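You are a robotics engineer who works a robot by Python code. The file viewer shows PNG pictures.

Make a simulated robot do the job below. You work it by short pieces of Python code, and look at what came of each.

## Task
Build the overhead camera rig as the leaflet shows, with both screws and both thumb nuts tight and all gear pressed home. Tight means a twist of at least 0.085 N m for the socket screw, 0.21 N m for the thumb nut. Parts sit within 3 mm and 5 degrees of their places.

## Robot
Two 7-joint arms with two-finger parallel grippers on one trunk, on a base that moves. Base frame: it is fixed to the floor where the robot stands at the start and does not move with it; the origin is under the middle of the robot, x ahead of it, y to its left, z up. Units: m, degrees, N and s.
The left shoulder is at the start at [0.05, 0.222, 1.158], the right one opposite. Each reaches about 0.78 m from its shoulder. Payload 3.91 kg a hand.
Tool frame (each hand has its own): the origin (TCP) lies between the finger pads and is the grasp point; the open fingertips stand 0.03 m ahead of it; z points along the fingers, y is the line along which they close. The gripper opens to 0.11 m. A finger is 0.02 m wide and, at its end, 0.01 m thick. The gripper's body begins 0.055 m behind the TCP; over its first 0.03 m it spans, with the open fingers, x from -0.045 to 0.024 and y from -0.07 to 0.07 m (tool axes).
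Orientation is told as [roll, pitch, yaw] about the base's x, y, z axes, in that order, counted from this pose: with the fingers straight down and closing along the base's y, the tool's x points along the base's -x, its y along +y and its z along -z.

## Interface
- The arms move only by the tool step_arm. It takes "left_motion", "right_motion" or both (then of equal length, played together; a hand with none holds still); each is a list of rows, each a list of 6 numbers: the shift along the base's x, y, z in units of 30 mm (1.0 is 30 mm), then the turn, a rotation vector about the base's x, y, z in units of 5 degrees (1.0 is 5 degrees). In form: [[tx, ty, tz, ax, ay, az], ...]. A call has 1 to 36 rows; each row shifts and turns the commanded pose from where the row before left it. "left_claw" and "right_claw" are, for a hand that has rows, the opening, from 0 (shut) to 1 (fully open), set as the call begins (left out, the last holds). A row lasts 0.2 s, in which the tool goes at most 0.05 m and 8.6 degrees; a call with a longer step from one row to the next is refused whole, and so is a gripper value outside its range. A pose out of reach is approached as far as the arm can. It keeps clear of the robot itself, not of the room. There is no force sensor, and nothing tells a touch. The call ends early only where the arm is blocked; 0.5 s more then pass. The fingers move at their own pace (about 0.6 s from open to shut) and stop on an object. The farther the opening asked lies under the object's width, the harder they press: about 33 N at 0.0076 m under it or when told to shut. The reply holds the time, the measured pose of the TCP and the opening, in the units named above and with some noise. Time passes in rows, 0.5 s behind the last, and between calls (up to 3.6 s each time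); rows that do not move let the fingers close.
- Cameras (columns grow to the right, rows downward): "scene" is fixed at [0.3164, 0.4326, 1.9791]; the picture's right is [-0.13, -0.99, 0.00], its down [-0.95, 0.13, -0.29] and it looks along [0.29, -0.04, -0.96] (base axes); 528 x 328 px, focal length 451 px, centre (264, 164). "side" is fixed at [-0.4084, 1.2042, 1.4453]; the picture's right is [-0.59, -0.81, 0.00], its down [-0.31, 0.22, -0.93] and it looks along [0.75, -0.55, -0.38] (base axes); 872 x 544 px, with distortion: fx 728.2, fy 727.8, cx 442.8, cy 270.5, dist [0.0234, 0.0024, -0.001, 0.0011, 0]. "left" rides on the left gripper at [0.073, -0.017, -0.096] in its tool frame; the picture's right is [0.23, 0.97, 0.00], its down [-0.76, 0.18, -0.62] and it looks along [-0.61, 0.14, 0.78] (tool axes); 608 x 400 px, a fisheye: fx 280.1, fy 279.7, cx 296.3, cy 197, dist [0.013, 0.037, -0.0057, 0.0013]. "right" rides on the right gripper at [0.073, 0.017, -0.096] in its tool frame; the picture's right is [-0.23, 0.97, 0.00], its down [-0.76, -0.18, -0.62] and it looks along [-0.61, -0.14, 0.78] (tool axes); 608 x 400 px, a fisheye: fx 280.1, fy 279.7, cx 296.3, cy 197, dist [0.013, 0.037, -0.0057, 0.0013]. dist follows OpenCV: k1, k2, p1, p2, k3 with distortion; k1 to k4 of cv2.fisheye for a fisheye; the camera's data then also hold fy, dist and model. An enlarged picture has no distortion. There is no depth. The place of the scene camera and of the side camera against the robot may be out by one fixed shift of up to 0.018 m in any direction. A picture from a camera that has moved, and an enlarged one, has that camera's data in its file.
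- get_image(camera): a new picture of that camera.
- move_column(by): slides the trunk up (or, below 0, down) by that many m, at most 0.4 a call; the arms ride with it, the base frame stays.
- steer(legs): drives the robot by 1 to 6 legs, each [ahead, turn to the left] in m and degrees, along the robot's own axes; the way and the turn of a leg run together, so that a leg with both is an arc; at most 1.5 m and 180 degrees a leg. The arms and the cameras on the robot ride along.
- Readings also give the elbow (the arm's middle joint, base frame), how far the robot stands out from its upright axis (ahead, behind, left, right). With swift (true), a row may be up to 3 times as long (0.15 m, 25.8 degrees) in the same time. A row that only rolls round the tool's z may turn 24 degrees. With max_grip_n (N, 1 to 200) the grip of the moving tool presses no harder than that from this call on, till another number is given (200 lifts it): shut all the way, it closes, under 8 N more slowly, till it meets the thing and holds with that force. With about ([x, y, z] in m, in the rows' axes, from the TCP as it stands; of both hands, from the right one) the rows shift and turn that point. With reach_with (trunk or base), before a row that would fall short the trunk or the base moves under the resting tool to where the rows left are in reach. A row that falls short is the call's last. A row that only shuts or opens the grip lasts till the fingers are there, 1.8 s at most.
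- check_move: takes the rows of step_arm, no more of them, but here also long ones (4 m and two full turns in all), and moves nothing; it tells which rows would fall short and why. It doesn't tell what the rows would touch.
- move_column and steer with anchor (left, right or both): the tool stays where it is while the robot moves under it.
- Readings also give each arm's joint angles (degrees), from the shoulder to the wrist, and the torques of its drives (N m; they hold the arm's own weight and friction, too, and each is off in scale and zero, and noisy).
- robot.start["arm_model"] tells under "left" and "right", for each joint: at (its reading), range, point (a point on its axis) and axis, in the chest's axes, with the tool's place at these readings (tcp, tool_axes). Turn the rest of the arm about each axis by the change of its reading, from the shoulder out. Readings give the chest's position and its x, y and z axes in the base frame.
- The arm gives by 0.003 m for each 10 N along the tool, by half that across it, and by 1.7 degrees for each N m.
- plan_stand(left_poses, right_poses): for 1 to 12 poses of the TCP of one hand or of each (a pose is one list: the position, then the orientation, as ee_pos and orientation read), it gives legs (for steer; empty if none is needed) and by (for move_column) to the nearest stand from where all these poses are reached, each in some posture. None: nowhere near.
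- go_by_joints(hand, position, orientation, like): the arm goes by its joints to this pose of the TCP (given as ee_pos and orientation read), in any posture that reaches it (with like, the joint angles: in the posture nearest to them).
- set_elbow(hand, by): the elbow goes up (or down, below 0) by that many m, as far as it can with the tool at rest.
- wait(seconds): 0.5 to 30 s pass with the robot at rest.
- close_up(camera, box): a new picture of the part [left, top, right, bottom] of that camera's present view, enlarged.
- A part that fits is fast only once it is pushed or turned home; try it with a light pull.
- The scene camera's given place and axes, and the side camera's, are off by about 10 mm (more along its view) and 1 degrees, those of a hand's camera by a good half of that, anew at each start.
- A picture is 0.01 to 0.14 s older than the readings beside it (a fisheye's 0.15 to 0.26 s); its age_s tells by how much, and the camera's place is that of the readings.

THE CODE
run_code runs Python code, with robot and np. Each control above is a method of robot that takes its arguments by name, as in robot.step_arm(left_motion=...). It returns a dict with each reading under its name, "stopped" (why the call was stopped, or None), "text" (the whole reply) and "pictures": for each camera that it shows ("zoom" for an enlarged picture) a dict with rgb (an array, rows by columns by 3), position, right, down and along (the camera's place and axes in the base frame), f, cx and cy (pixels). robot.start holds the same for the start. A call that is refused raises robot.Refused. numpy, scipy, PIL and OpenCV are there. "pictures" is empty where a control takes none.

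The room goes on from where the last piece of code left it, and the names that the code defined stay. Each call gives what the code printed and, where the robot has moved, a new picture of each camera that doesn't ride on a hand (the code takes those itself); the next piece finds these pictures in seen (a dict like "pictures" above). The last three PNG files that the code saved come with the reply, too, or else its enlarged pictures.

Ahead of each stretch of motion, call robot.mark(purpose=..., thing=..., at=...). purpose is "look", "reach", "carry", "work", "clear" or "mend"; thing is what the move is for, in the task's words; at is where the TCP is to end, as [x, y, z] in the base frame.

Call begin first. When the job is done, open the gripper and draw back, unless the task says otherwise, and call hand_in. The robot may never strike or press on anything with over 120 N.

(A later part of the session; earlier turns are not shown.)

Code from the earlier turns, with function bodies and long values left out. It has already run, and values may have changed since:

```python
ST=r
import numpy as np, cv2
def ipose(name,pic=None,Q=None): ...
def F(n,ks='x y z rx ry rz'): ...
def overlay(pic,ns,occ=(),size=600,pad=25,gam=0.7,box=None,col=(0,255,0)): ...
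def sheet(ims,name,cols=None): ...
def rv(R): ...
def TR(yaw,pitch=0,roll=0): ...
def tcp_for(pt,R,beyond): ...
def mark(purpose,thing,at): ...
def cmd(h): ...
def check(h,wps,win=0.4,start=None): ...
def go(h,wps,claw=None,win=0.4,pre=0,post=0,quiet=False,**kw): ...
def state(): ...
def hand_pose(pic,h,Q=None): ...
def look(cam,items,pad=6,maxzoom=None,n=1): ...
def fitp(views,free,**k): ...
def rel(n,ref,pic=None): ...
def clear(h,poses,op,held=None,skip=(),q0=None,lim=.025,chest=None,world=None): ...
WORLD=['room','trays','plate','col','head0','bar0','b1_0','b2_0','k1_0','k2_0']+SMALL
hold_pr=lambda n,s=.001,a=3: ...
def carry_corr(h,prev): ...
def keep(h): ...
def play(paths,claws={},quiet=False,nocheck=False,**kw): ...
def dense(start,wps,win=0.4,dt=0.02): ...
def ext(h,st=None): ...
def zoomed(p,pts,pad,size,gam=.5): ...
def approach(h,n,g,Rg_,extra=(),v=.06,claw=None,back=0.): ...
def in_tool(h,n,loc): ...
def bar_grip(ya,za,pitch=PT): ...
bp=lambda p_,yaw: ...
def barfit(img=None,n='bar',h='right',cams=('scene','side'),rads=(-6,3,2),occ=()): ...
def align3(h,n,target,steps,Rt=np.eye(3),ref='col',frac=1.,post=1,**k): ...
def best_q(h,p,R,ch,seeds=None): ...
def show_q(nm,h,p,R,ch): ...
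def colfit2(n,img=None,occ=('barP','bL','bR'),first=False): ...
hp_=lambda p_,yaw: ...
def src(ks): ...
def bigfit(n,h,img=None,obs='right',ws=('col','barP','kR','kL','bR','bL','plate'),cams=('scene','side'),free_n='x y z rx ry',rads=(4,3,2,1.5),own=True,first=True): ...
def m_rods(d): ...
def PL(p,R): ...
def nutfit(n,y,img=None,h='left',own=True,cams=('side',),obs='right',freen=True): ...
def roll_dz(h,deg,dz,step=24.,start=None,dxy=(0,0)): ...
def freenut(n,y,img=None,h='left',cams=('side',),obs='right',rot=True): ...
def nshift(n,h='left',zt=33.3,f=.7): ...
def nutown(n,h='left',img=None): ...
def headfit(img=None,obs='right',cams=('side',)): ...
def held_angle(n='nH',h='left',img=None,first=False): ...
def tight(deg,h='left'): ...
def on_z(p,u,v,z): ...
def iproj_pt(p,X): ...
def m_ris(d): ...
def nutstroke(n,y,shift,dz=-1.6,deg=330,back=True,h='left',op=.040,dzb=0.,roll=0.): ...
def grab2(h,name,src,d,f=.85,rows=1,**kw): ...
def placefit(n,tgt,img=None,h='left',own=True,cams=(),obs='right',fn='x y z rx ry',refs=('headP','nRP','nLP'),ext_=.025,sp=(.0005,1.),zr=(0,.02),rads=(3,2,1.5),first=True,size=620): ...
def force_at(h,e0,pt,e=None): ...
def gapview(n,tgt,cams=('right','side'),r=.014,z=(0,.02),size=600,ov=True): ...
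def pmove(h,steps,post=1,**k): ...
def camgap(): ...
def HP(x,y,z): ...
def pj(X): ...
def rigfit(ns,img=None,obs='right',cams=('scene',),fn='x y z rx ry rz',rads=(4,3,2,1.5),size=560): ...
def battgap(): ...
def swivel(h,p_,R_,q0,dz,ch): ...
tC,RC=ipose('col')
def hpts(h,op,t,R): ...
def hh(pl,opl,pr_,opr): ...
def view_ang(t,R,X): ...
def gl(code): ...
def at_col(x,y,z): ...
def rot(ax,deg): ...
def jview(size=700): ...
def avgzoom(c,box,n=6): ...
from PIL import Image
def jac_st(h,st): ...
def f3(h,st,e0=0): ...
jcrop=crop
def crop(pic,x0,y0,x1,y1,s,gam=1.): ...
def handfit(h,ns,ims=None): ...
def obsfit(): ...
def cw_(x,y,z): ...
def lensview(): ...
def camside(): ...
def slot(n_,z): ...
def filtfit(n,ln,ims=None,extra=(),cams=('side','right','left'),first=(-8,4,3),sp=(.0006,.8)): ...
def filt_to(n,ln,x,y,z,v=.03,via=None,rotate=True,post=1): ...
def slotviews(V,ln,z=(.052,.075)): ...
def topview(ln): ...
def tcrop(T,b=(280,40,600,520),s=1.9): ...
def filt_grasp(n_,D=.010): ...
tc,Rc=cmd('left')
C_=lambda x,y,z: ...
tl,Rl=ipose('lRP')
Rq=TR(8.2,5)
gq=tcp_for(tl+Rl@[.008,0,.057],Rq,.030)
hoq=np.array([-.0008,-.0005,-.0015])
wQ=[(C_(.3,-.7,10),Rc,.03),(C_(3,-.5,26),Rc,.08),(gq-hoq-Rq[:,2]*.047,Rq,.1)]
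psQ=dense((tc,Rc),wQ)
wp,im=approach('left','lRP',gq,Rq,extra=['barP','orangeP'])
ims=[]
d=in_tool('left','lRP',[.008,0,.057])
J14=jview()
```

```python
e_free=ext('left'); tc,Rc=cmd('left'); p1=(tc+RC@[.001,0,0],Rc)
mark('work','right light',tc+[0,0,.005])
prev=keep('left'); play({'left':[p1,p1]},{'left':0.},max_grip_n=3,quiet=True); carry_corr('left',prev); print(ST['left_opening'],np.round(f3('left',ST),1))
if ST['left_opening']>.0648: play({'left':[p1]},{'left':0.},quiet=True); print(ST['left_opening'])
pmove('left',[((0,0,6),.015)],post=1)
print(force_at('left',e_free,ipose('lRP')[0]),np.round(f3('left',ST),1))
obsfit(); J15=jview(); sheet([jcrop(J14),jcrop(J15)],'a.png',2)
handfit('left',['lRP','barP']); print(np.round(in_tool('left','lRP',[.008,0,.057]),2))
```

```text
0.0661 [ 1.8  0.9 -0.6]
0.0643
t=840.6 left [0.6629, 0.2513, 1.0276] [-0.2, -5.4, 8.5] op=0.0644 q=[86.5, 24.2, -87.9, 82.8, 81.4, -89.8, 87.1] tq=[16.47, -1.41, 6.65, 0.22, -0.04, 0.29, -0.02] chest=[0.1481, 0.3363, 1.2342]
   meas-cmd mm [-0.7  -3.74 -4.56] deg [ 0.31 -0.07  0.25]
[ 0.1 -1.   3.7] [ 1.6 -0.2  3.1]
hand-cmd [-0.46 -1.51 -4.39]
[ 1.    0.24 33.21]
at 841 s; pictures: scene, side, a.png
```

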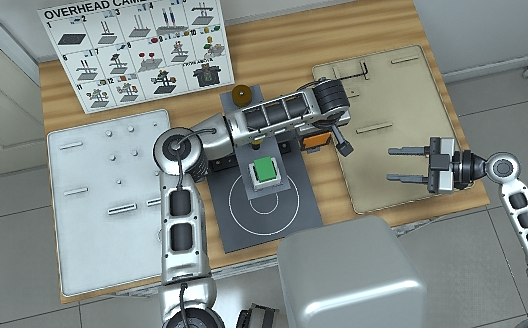

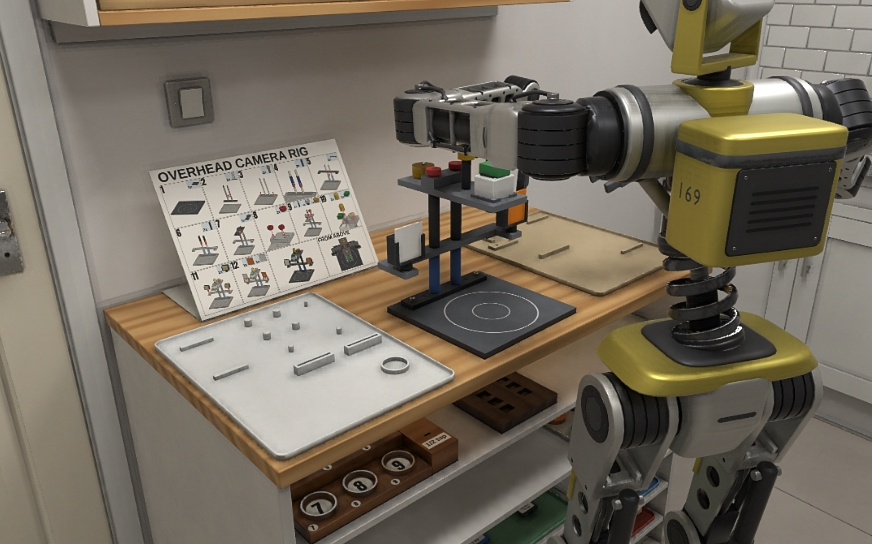

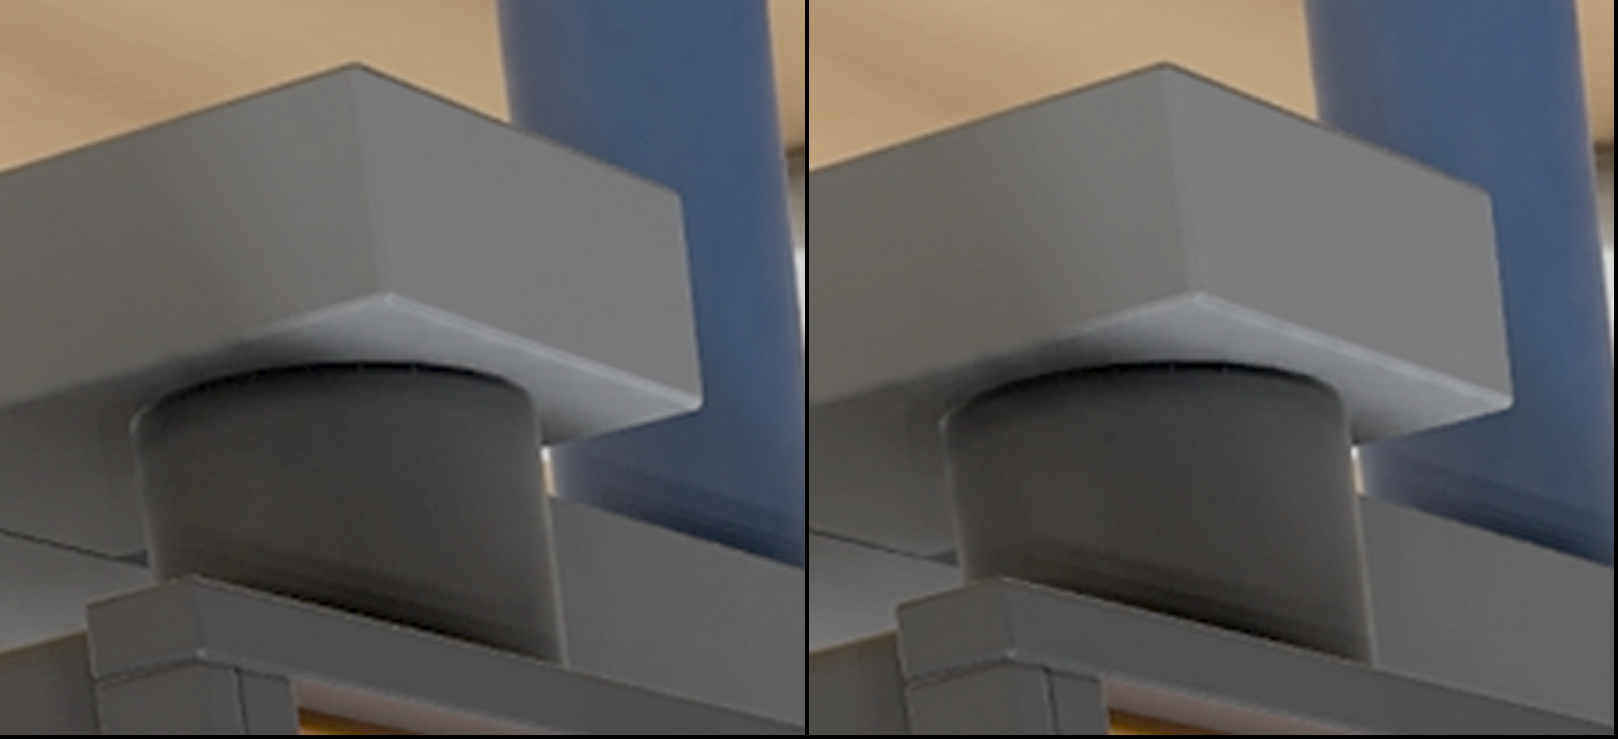

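```python
tc,Rc=cmd('left')
Rm=rot([1,0,0],-10)@TR(5,12)
wE=[(tc+[0,0,.06],Rc,.13),(cw_(-70,-135,320),Rm,.22),(cw_(-120,-50,372),Rm,.25),(cw_(-110,100,372),Rm,.25),(np.array([.55,.68,1.14]),TR(0,10),.25)]
psE=dense((tc,Rc),wE); clear('left',psE,.08,lim=.04); clear('left',psE[4:],.11,q0=None,lim=.05); check('left',wE)
print([np.round((t-tC)@RC*1000).astype(int).tolist() for t,_ in psE])
clear('right',[cmd('right')],.11,lim=.2)
```

```text
16 rows; ik err 0.0000; q min [  87.   25.  -87.   83.   82. -103.   35.] max [102. 111. -66. 130. 104. -91.  98.] end [  95.  111.  -73.  126.   95. -100.   35.] elbow [0.286 0.826 1.233]
   near: finger-lRP 8.2@0, finger-orangeP 10.5@0, fore-windP 26.7@0, finger-windP 26.9@6, finger-battP 33.1@6, finger-micP 33.6@6, fore-micP 39.2@0
12 rows; ik err 0.0000; q min [  95.   32.  -80.   98.   87. -103.   35.] max [102. 111. -66. 130. 104. -95.  98.] end [  95.  111.  -73.  126.   95. -100.   35.] elbow [0.286 0.826 1.233]
   near: finger-windP 21.4@2, finger-battP 26.3@1, finger-micP 28.3@2, finger-camP 35.3@1
16 rows; every row is in reach
    0 [ 87.  25. -87.  83.  82. -91.  87.] err 0.0000 elbow [0.569 0.532 1.222]
    3 [ 94.  27. -83.  90.  86. -95.  89.] err 0.0000 elbow [0.568 0.547 1.256]
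    6 [ 101.   43.  -74.  114.   94. -100.   98.] err 0.0000 elbow [0.549 0.626 1.283]
    9 [ 101.   69.  -67.  127.  103. -103.   86.] err 0.0000 elbow [0.477 0.742 1.265]
    12 [  97.   96.  -68.  130.  102. -103.   57.] err 0.0000 elbow [0.358 0.813 1.24 ]
    15 [  95.  111.  -73.  126.   95. -100.   35.] err 0.0000 elbow [0.286 0.826 1.233]
[[-40, -142, 208], [-40, -142, 227], [-42, -142, 253], [-53, -139, 285], [-71, -126, 317], [-92, -98, 342], [-110, -62, 362], [-117, -21, 371], [-115, 24, 372], [-112, 70, 372], [-108, 115, 365], [-104, 160, 353], [-100, 204, 338], [-96, 249, 324], [-93, 283, 313], [-92, 295, 309]]
1 rows; ik err 0.0000; q min [ 48.  44. -49.  91. 121. -65. -76.] max [ 48.  44. -49.  91. 121. -65. -76.] end [ 48.  44. -49.  91. 121. -65. -76.] elbow [ 0.215 -0.134  1.094]
   near: finger-orangeP 129.3@0, finger-lRP 132.1@0, cam-trays 169.5@0, finger-barP 175.3@0, cam-room 175.3@0, finger-trays 199.2@0
at 841 s; pictures: scene, side
```

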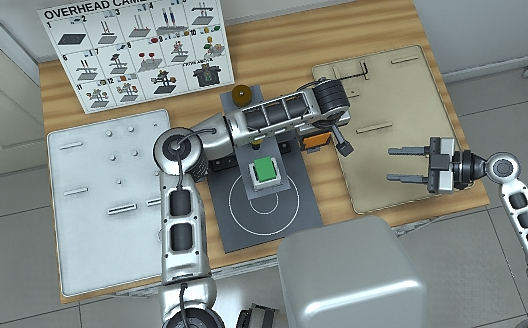

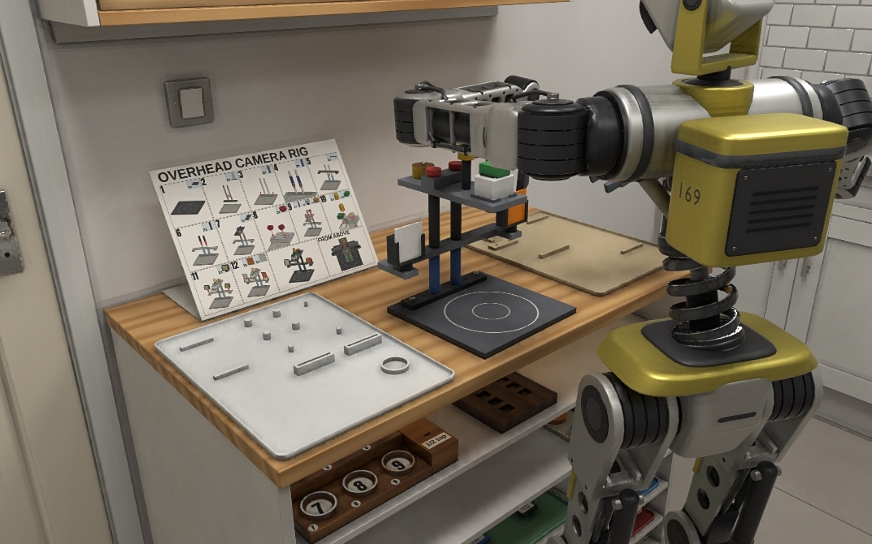

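```python
wE=[(tc+[0,0,.065],Rc,.13),(cw_(-70,-138,330),Rm,.22),(cw_(-120,-55,382),Rm,.25),(cw_(-110,100,378),Rm,.25),(np.array([.55,.68,1.15]),TR(0,10),.25)]
psE=dense((tc,Rc),wE); clear('left',psE,.08,lim=.04)
mark('clear','right light',wE[-1][0])
play({'left':[(tc,Rc)]},{'left':.08},quiet=True); print(ST['left_opening']); assert ST['left_opening']>.074
play({'left':psE[:10]},{},quiet=True)
play({'left':psE[10:]+psE[-1:],'right':[cmd('right')]},{'left':.11,'right':.11})
obsfit(); occ=[x for x in WORLD if x not in('room','trays')]
RIG=['plate','col','sL','sR','bR','bL','barP','kR','kL','headP','nRP','nLP','micP','camP','cwP','windP','battP','lLP','lRP','whiteP','orangeP']
pS=look('side',RIG,pad=6,n=3); pR=look('right',RIG,pad=6,n=3); pT=look('scene',RIG,pad=6,n=3)
Image.fromarray(crop(pS,0,0,2000,2000,2,.8)['rgb']).save('a.png')
sheet([crop(pR,0,0,2000,2000,1.5,.8)['rgb'][::-1,::-1].copy(),crop(pT,0,0,2000,2000,1.9,.8)['rgb']],'b.png',2)
```

```text
16 rows; ik err 0.0000; q min [  87.   25.  -87.   83.   82. -105.   35.] max [103. 110. -66. 129. 105. -91.  98.] end [  95.  110.  -71.  125.   96. -102.   35.] elbow [0.291 0.826 1.233]
   near: finger-lRP 8.3@0, finger-orangeP 10.5@0, fore-windP 27.0@0, finger-windP 31.8@6, fore-micP 39.5@0
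0.0801
t=845.3 left [0.5489, 0.6797, 1.148] [0.0, -9.9, 0.1] op=0.1098 q=[94.5, 110.1, -70.3, 124.8, 96.8, -102.3, 35.2] tq=[1.05, -1.95, 4.76, -1.04, -0.1, 0.1, 0.01] chest=[0.1475, 0.3368, 1.2305]
   meas-cmd mm [-1.1 -0.3 -2. ] deg [-0.   0.1  0.1]
t=845.3 right [0.5518, 0.0853, 1.0496] [-15.9, -65.9, 90.7] op=0.1100 q=[48.5, 44.0, -49.2, 90.8, 121.1, -65.9, -75.5] tq=[11.5, 3.24, 5.43, 2.33, 0.83, 0.29, 0.0] chest=[0.1475, 0.3368, 1.2305]
   meas-cmd mm [ 1.8  0.3 -0.4] deg [-0.01  0.16  0.79]
at 845 s; pictures: scene, side, a.png, b.png
```

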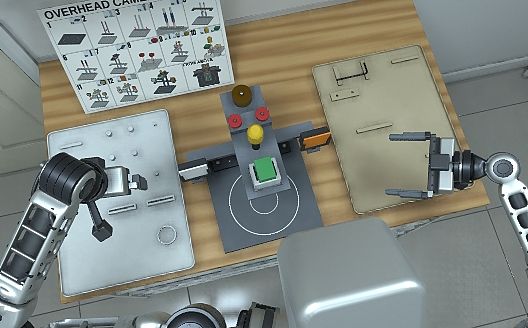

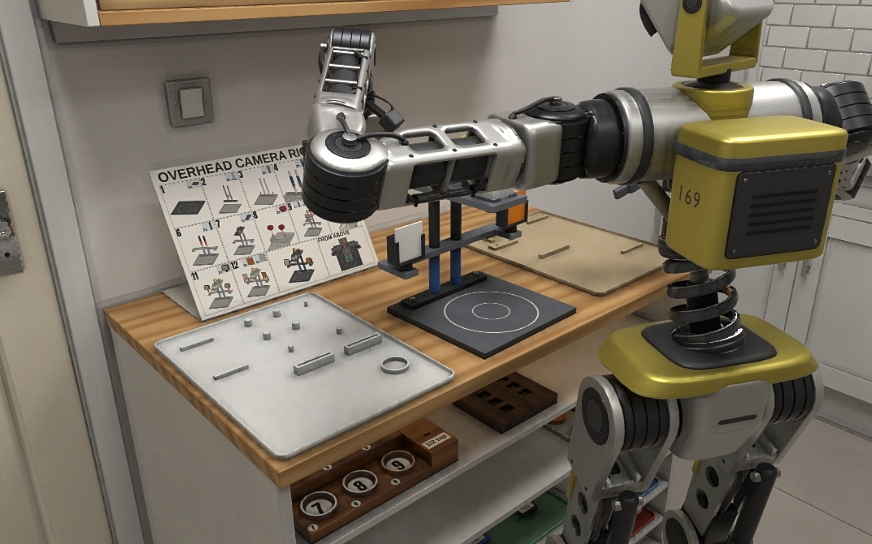

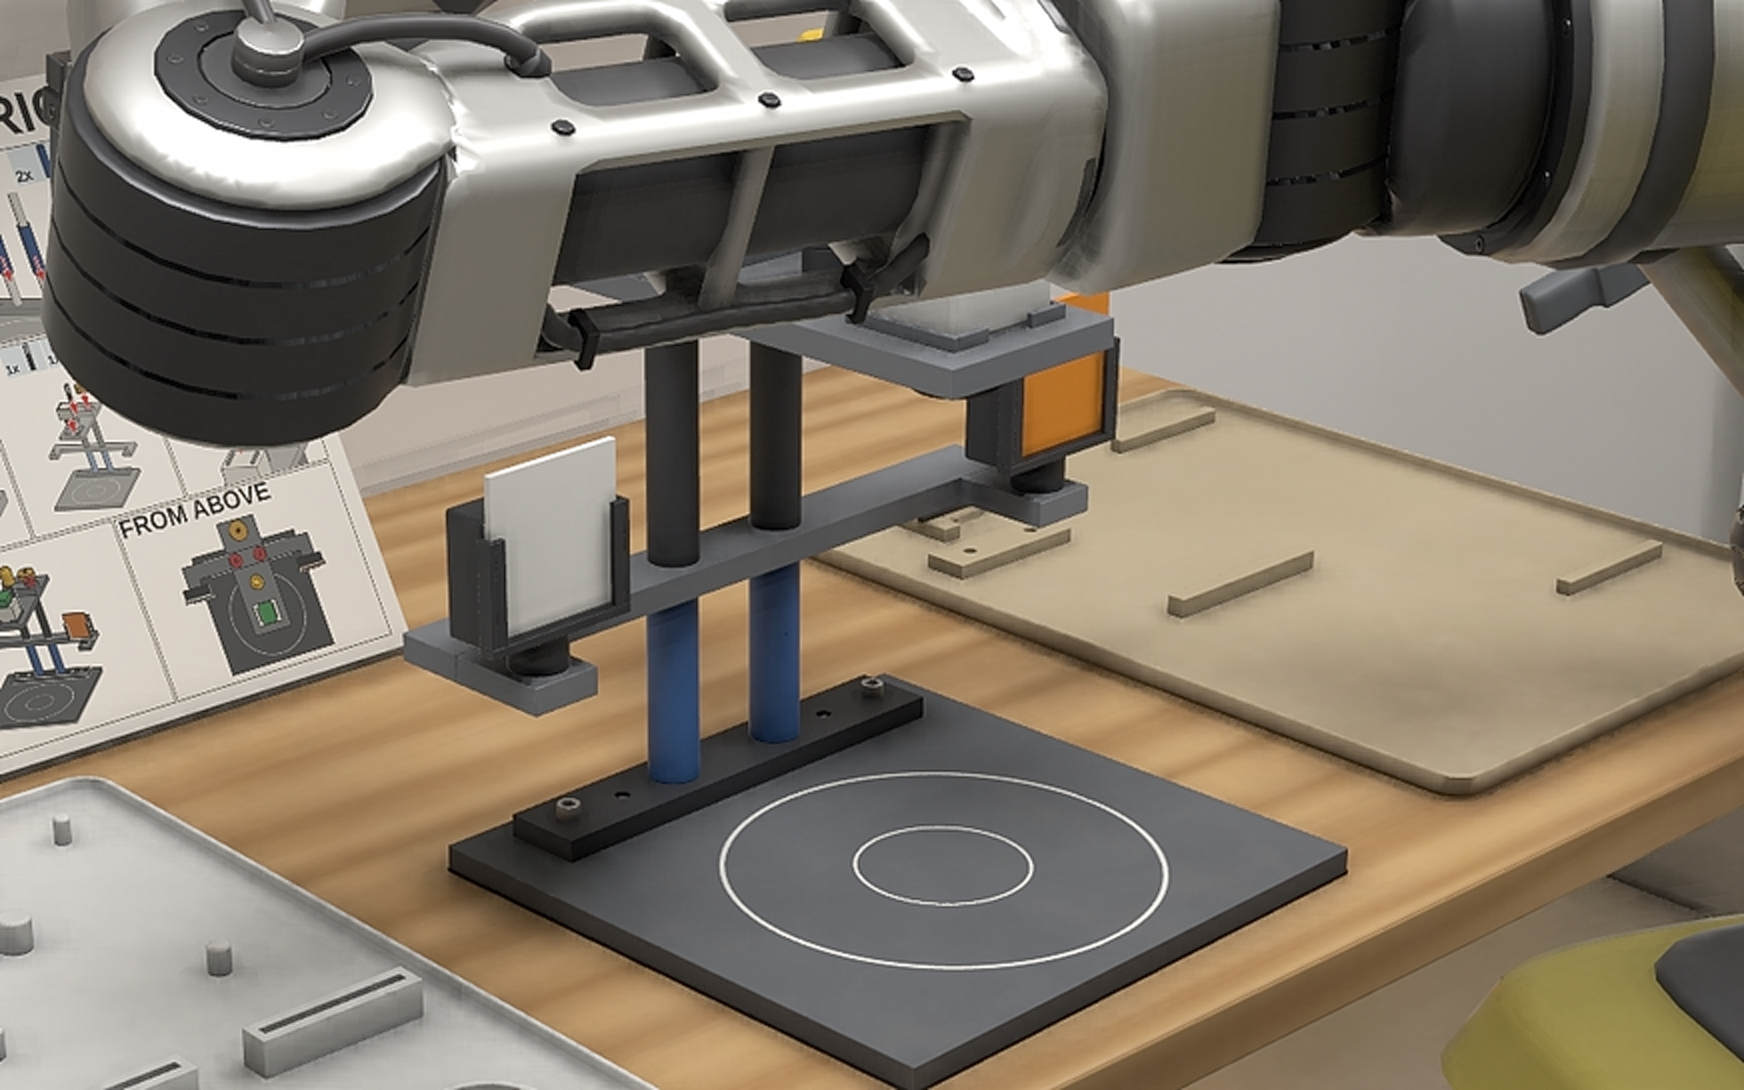

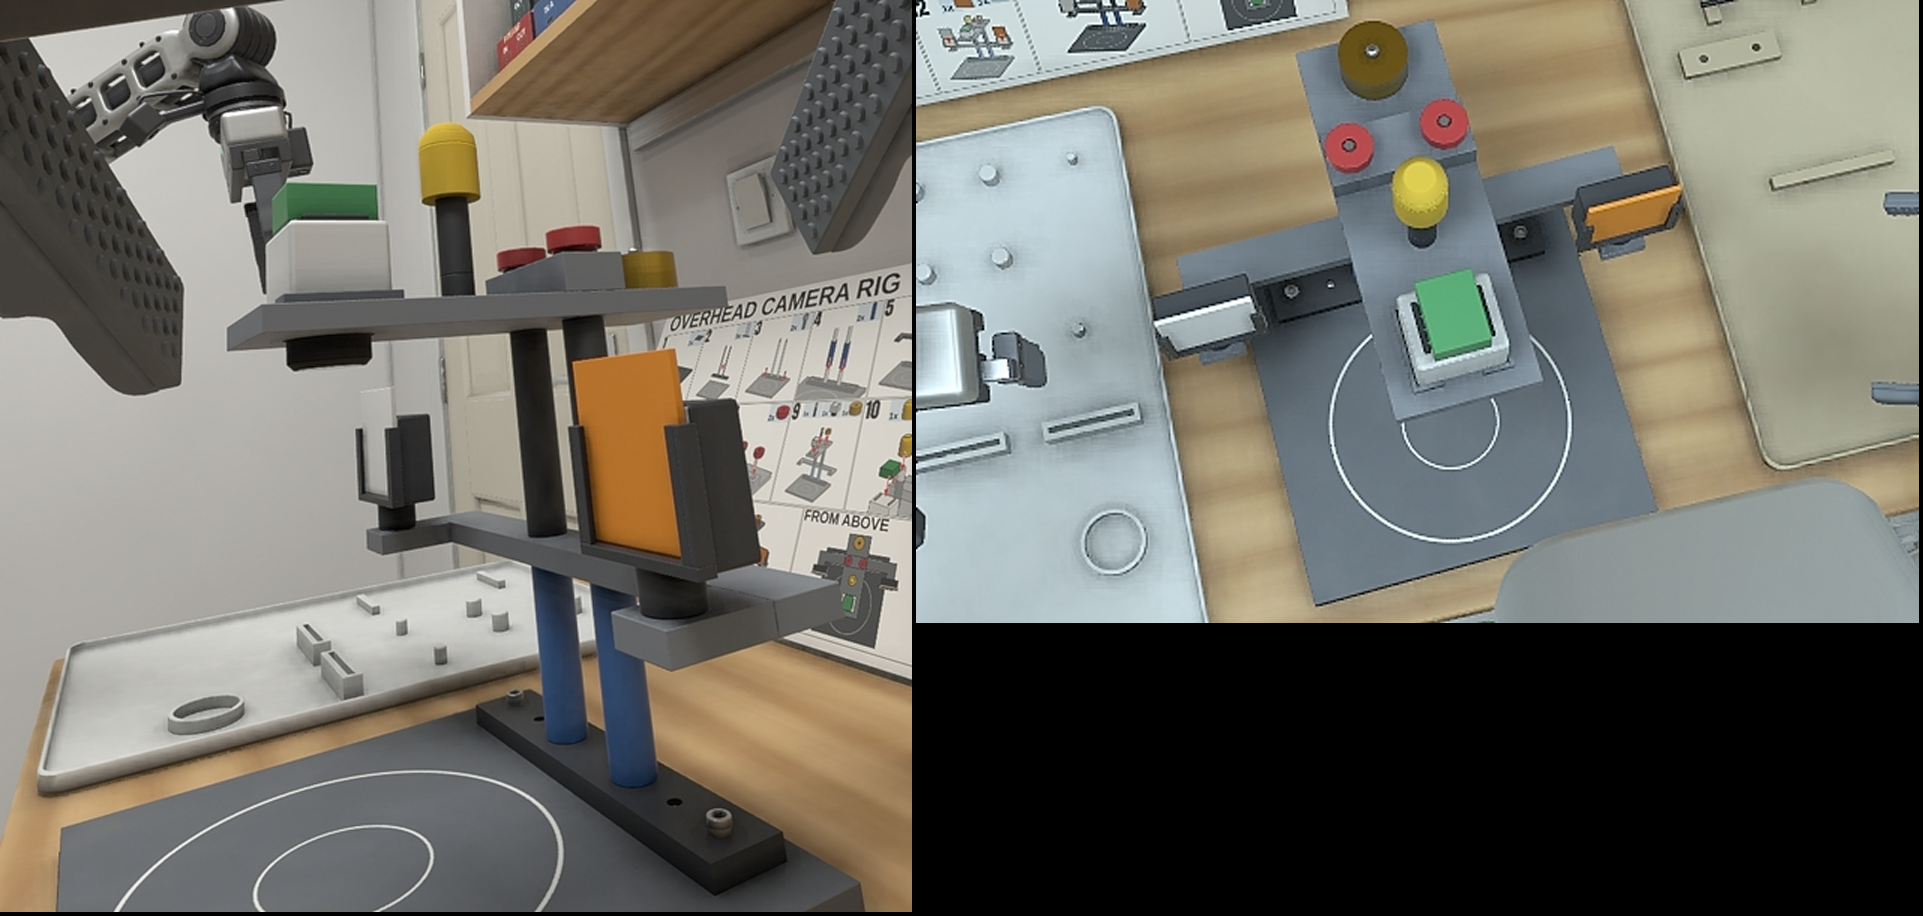

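```python
S=state(); obsfit(); occ=[x for x in WORLD if x not in('room','trays')]
def chk(n_,cams,fn):
    views=[(look(c,[n_],pad=8,n=3),[n_]) for c in cams]; r0,a0=rel(n_,'col')
    fitp(views,F(n_,fn),rads=(4,3,2,1.5),prior=hold_pr(n_,.001,1.5),occ=occ,verbose=False)
    r1,a1=rel(n_,'col'); print('%-8s'%n_,np.round(r1,1),np.round(a1,1),'change',np.round(r1-r0,1))
    return [overlay(p_,[n_],size=300,occ=occ) for p_,_ in views[:1]]
ims=[]
for n_,cams,fn in [('camP',('right','scene'),'x y z rz'),('battP',('right','scene'),'x y z rz'),('micP',('right','scene'),'x y z'),('windP',('right','scene'),'x y z'),('cwP',('right','scene'),'x y z'),('nRP',('right','scene'),'z'),('nLP',('right','scene'),'z'),
   ('lLP',('side','right','scene'),'x y z rx ry rz'),('lRP',('right','side','scene'),'x y z rx ry rz'),('whiteP',('side','right','scene'),'x y z rx ry rz'),('orangeP',('right','side','scene'),'x y z rx ry rz')]:
    ims+=chk(n_,cams,fn)
for f_,l_ in(('whiteP','lLP'),('orangeP','lRP')):
    s_,Rs=slot(l_,.01972+.0012); print(f_,'rel slot',np.round((ipose(f_)[0]-s_)@Rs*1000,1),np.round(np.degrees(rv(Rs.T@ipose(f_)[1])),1))
sheet(ims,'a.png',6)
def zv(c,ns,size=480,pad=14):
    p_=look(c,ns,pad=6,n=3); return zoomed(p_,ns,pad,size,gam=.65)
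sheet([zv('side',['sL']),zv('right',['sR'])[::-1,::-1].copy(),zv('right',['nRP','nLP','cwP'],700)[::-1,::-1].copy(),zv('scene',['key0'],480,40),zv('right',['camP','battP'],560)[::-1,::-1].copy(),zv('right',['micP','windP'],560)[::-1,::-1].copy()],'b.png',3)
sheet([cv2.resize(robot.start['pictures']['scene']['rgb'],None,fx=1.8,fy=1.8),cv2.resize(robot.get_image(camera='scene')['pictures']['scene']['rgb'],None,fx=1.8,fy=1.8)],'c.png',2)
```

```text
camP     [-124.9   -0.7  201.9] [ 0.  -0.   0.6] change [-0.7 -0.  -0.2]
battP    [-125.1   -0.8  268.2] [-0.   0.  -0.1] change [-0.7 -0.5 -0.2]
micP     [-55.8  -0.2 229.6] [ 0.4 -0.2  0. ] change [-0.2 -0.2  0.6]
windP    [-55.8  -0.3 286.3] [ 0.1  0.6 -0. ] change [-0.1 -0.2 -0. ]
cwP      [ 61.2  -0.4 228.7] [-0.1 -0.1 -0. ] change [ 0.2  0.  -0.3]
nRP      [  0.  -30.  249.1] [0. 0. 0.] change [ 0.  -0.   0.3]
nLP      [ -0.   30.  248.7] [0. 0. 0.] change [-0.  -0.  -0.1]
lLP      [-46.4 144.4 106.6] [-0.  -0.2  0. ] change [-0.1 -0.2  0. ]
lRP      [ -47.1 -143.6  106.9] [-0.  -0.  -0.2] change [ 0.1  0.  -0.1]
whiteP   [-55.3 144.2 127.8] [-0.1 -0.3  0.1] change [ 0.2 -0.2  0.3]
orangeP  [ -56.  -142.6  128.2] [ 0.2 -0.3 -0.1] change [-0.1 -0.5  0.1]
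whiteP rel slot [ 0.3 -0.2  0.3] [-0.1 -0.1  0.1]
orangeP rel slot [0.1 0.9 0.4] [ 0.2 -0.3  0.1]
at 845 s; pictures: a.png, b.png, c.png
```

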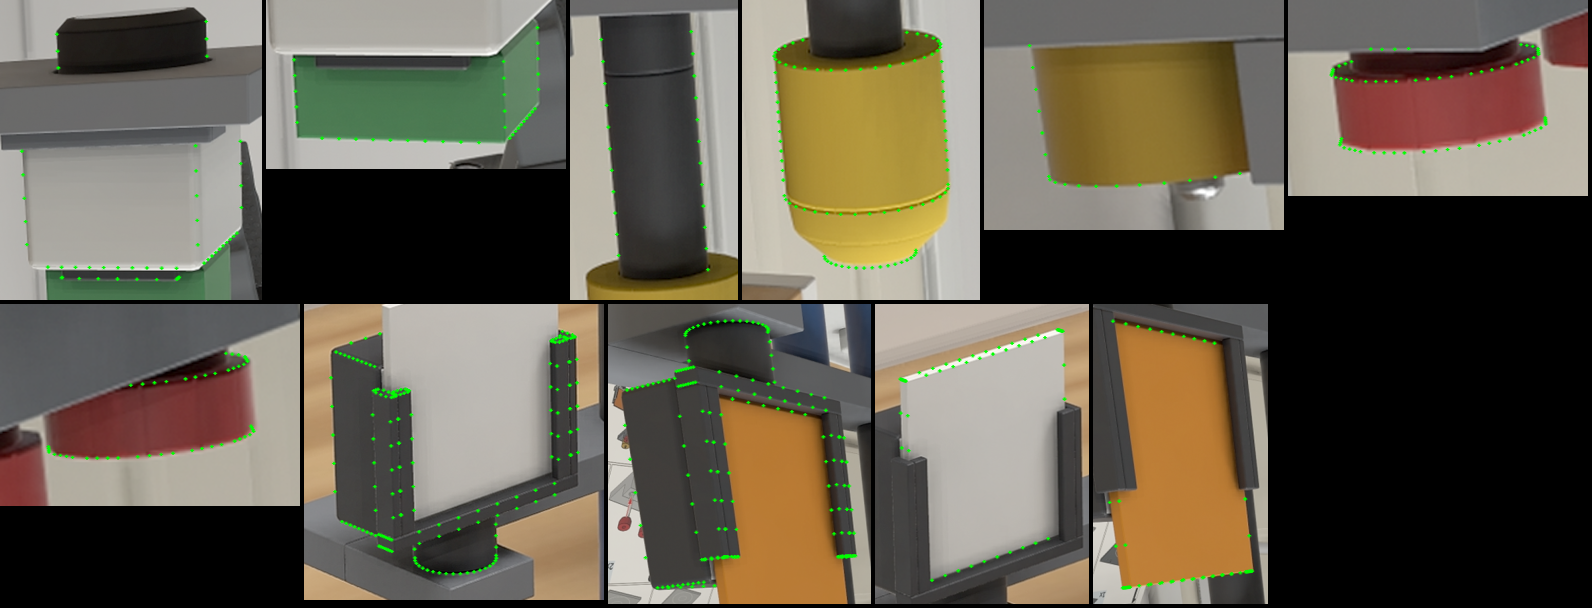

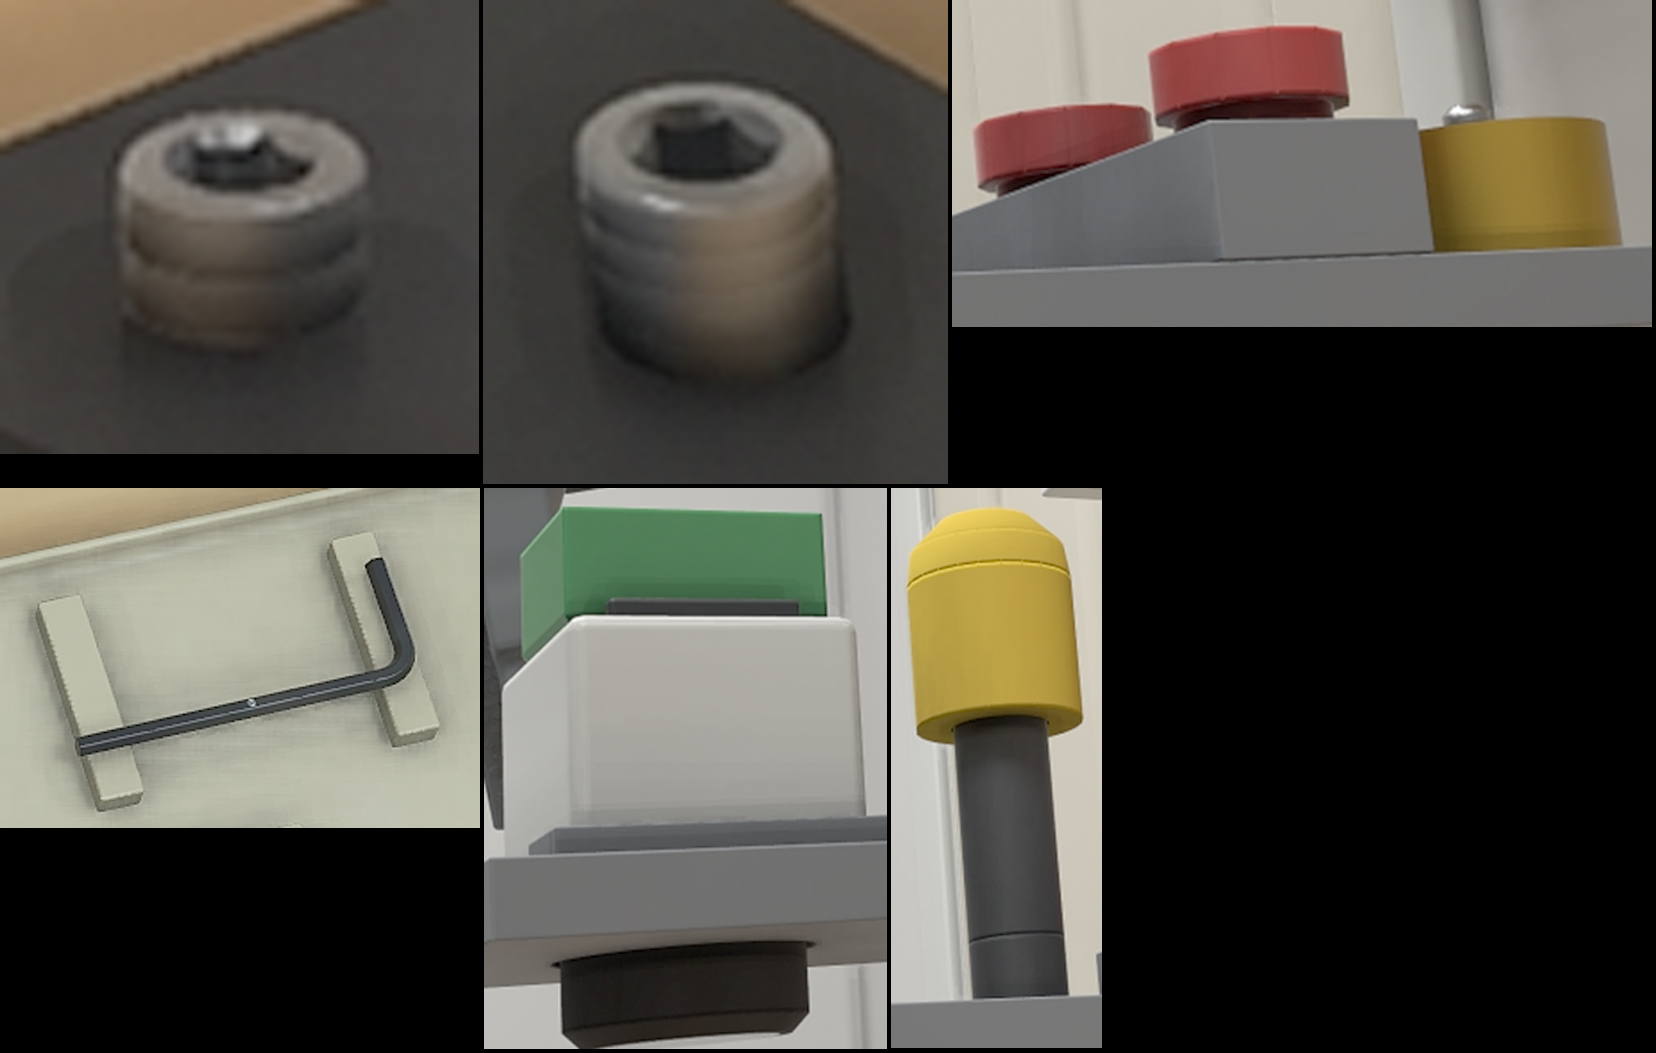

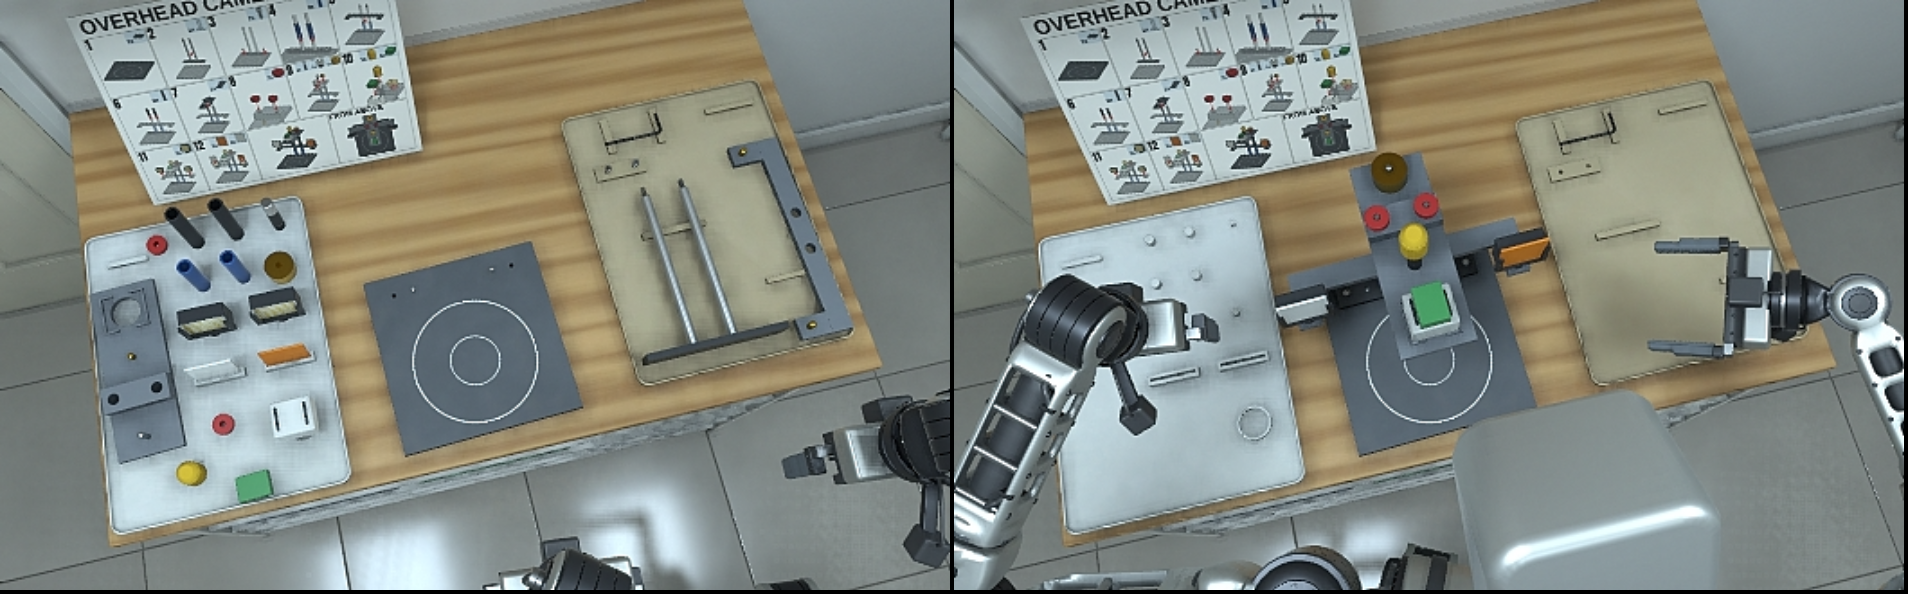

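Request:
hand_in()

```text
Handed in.
```

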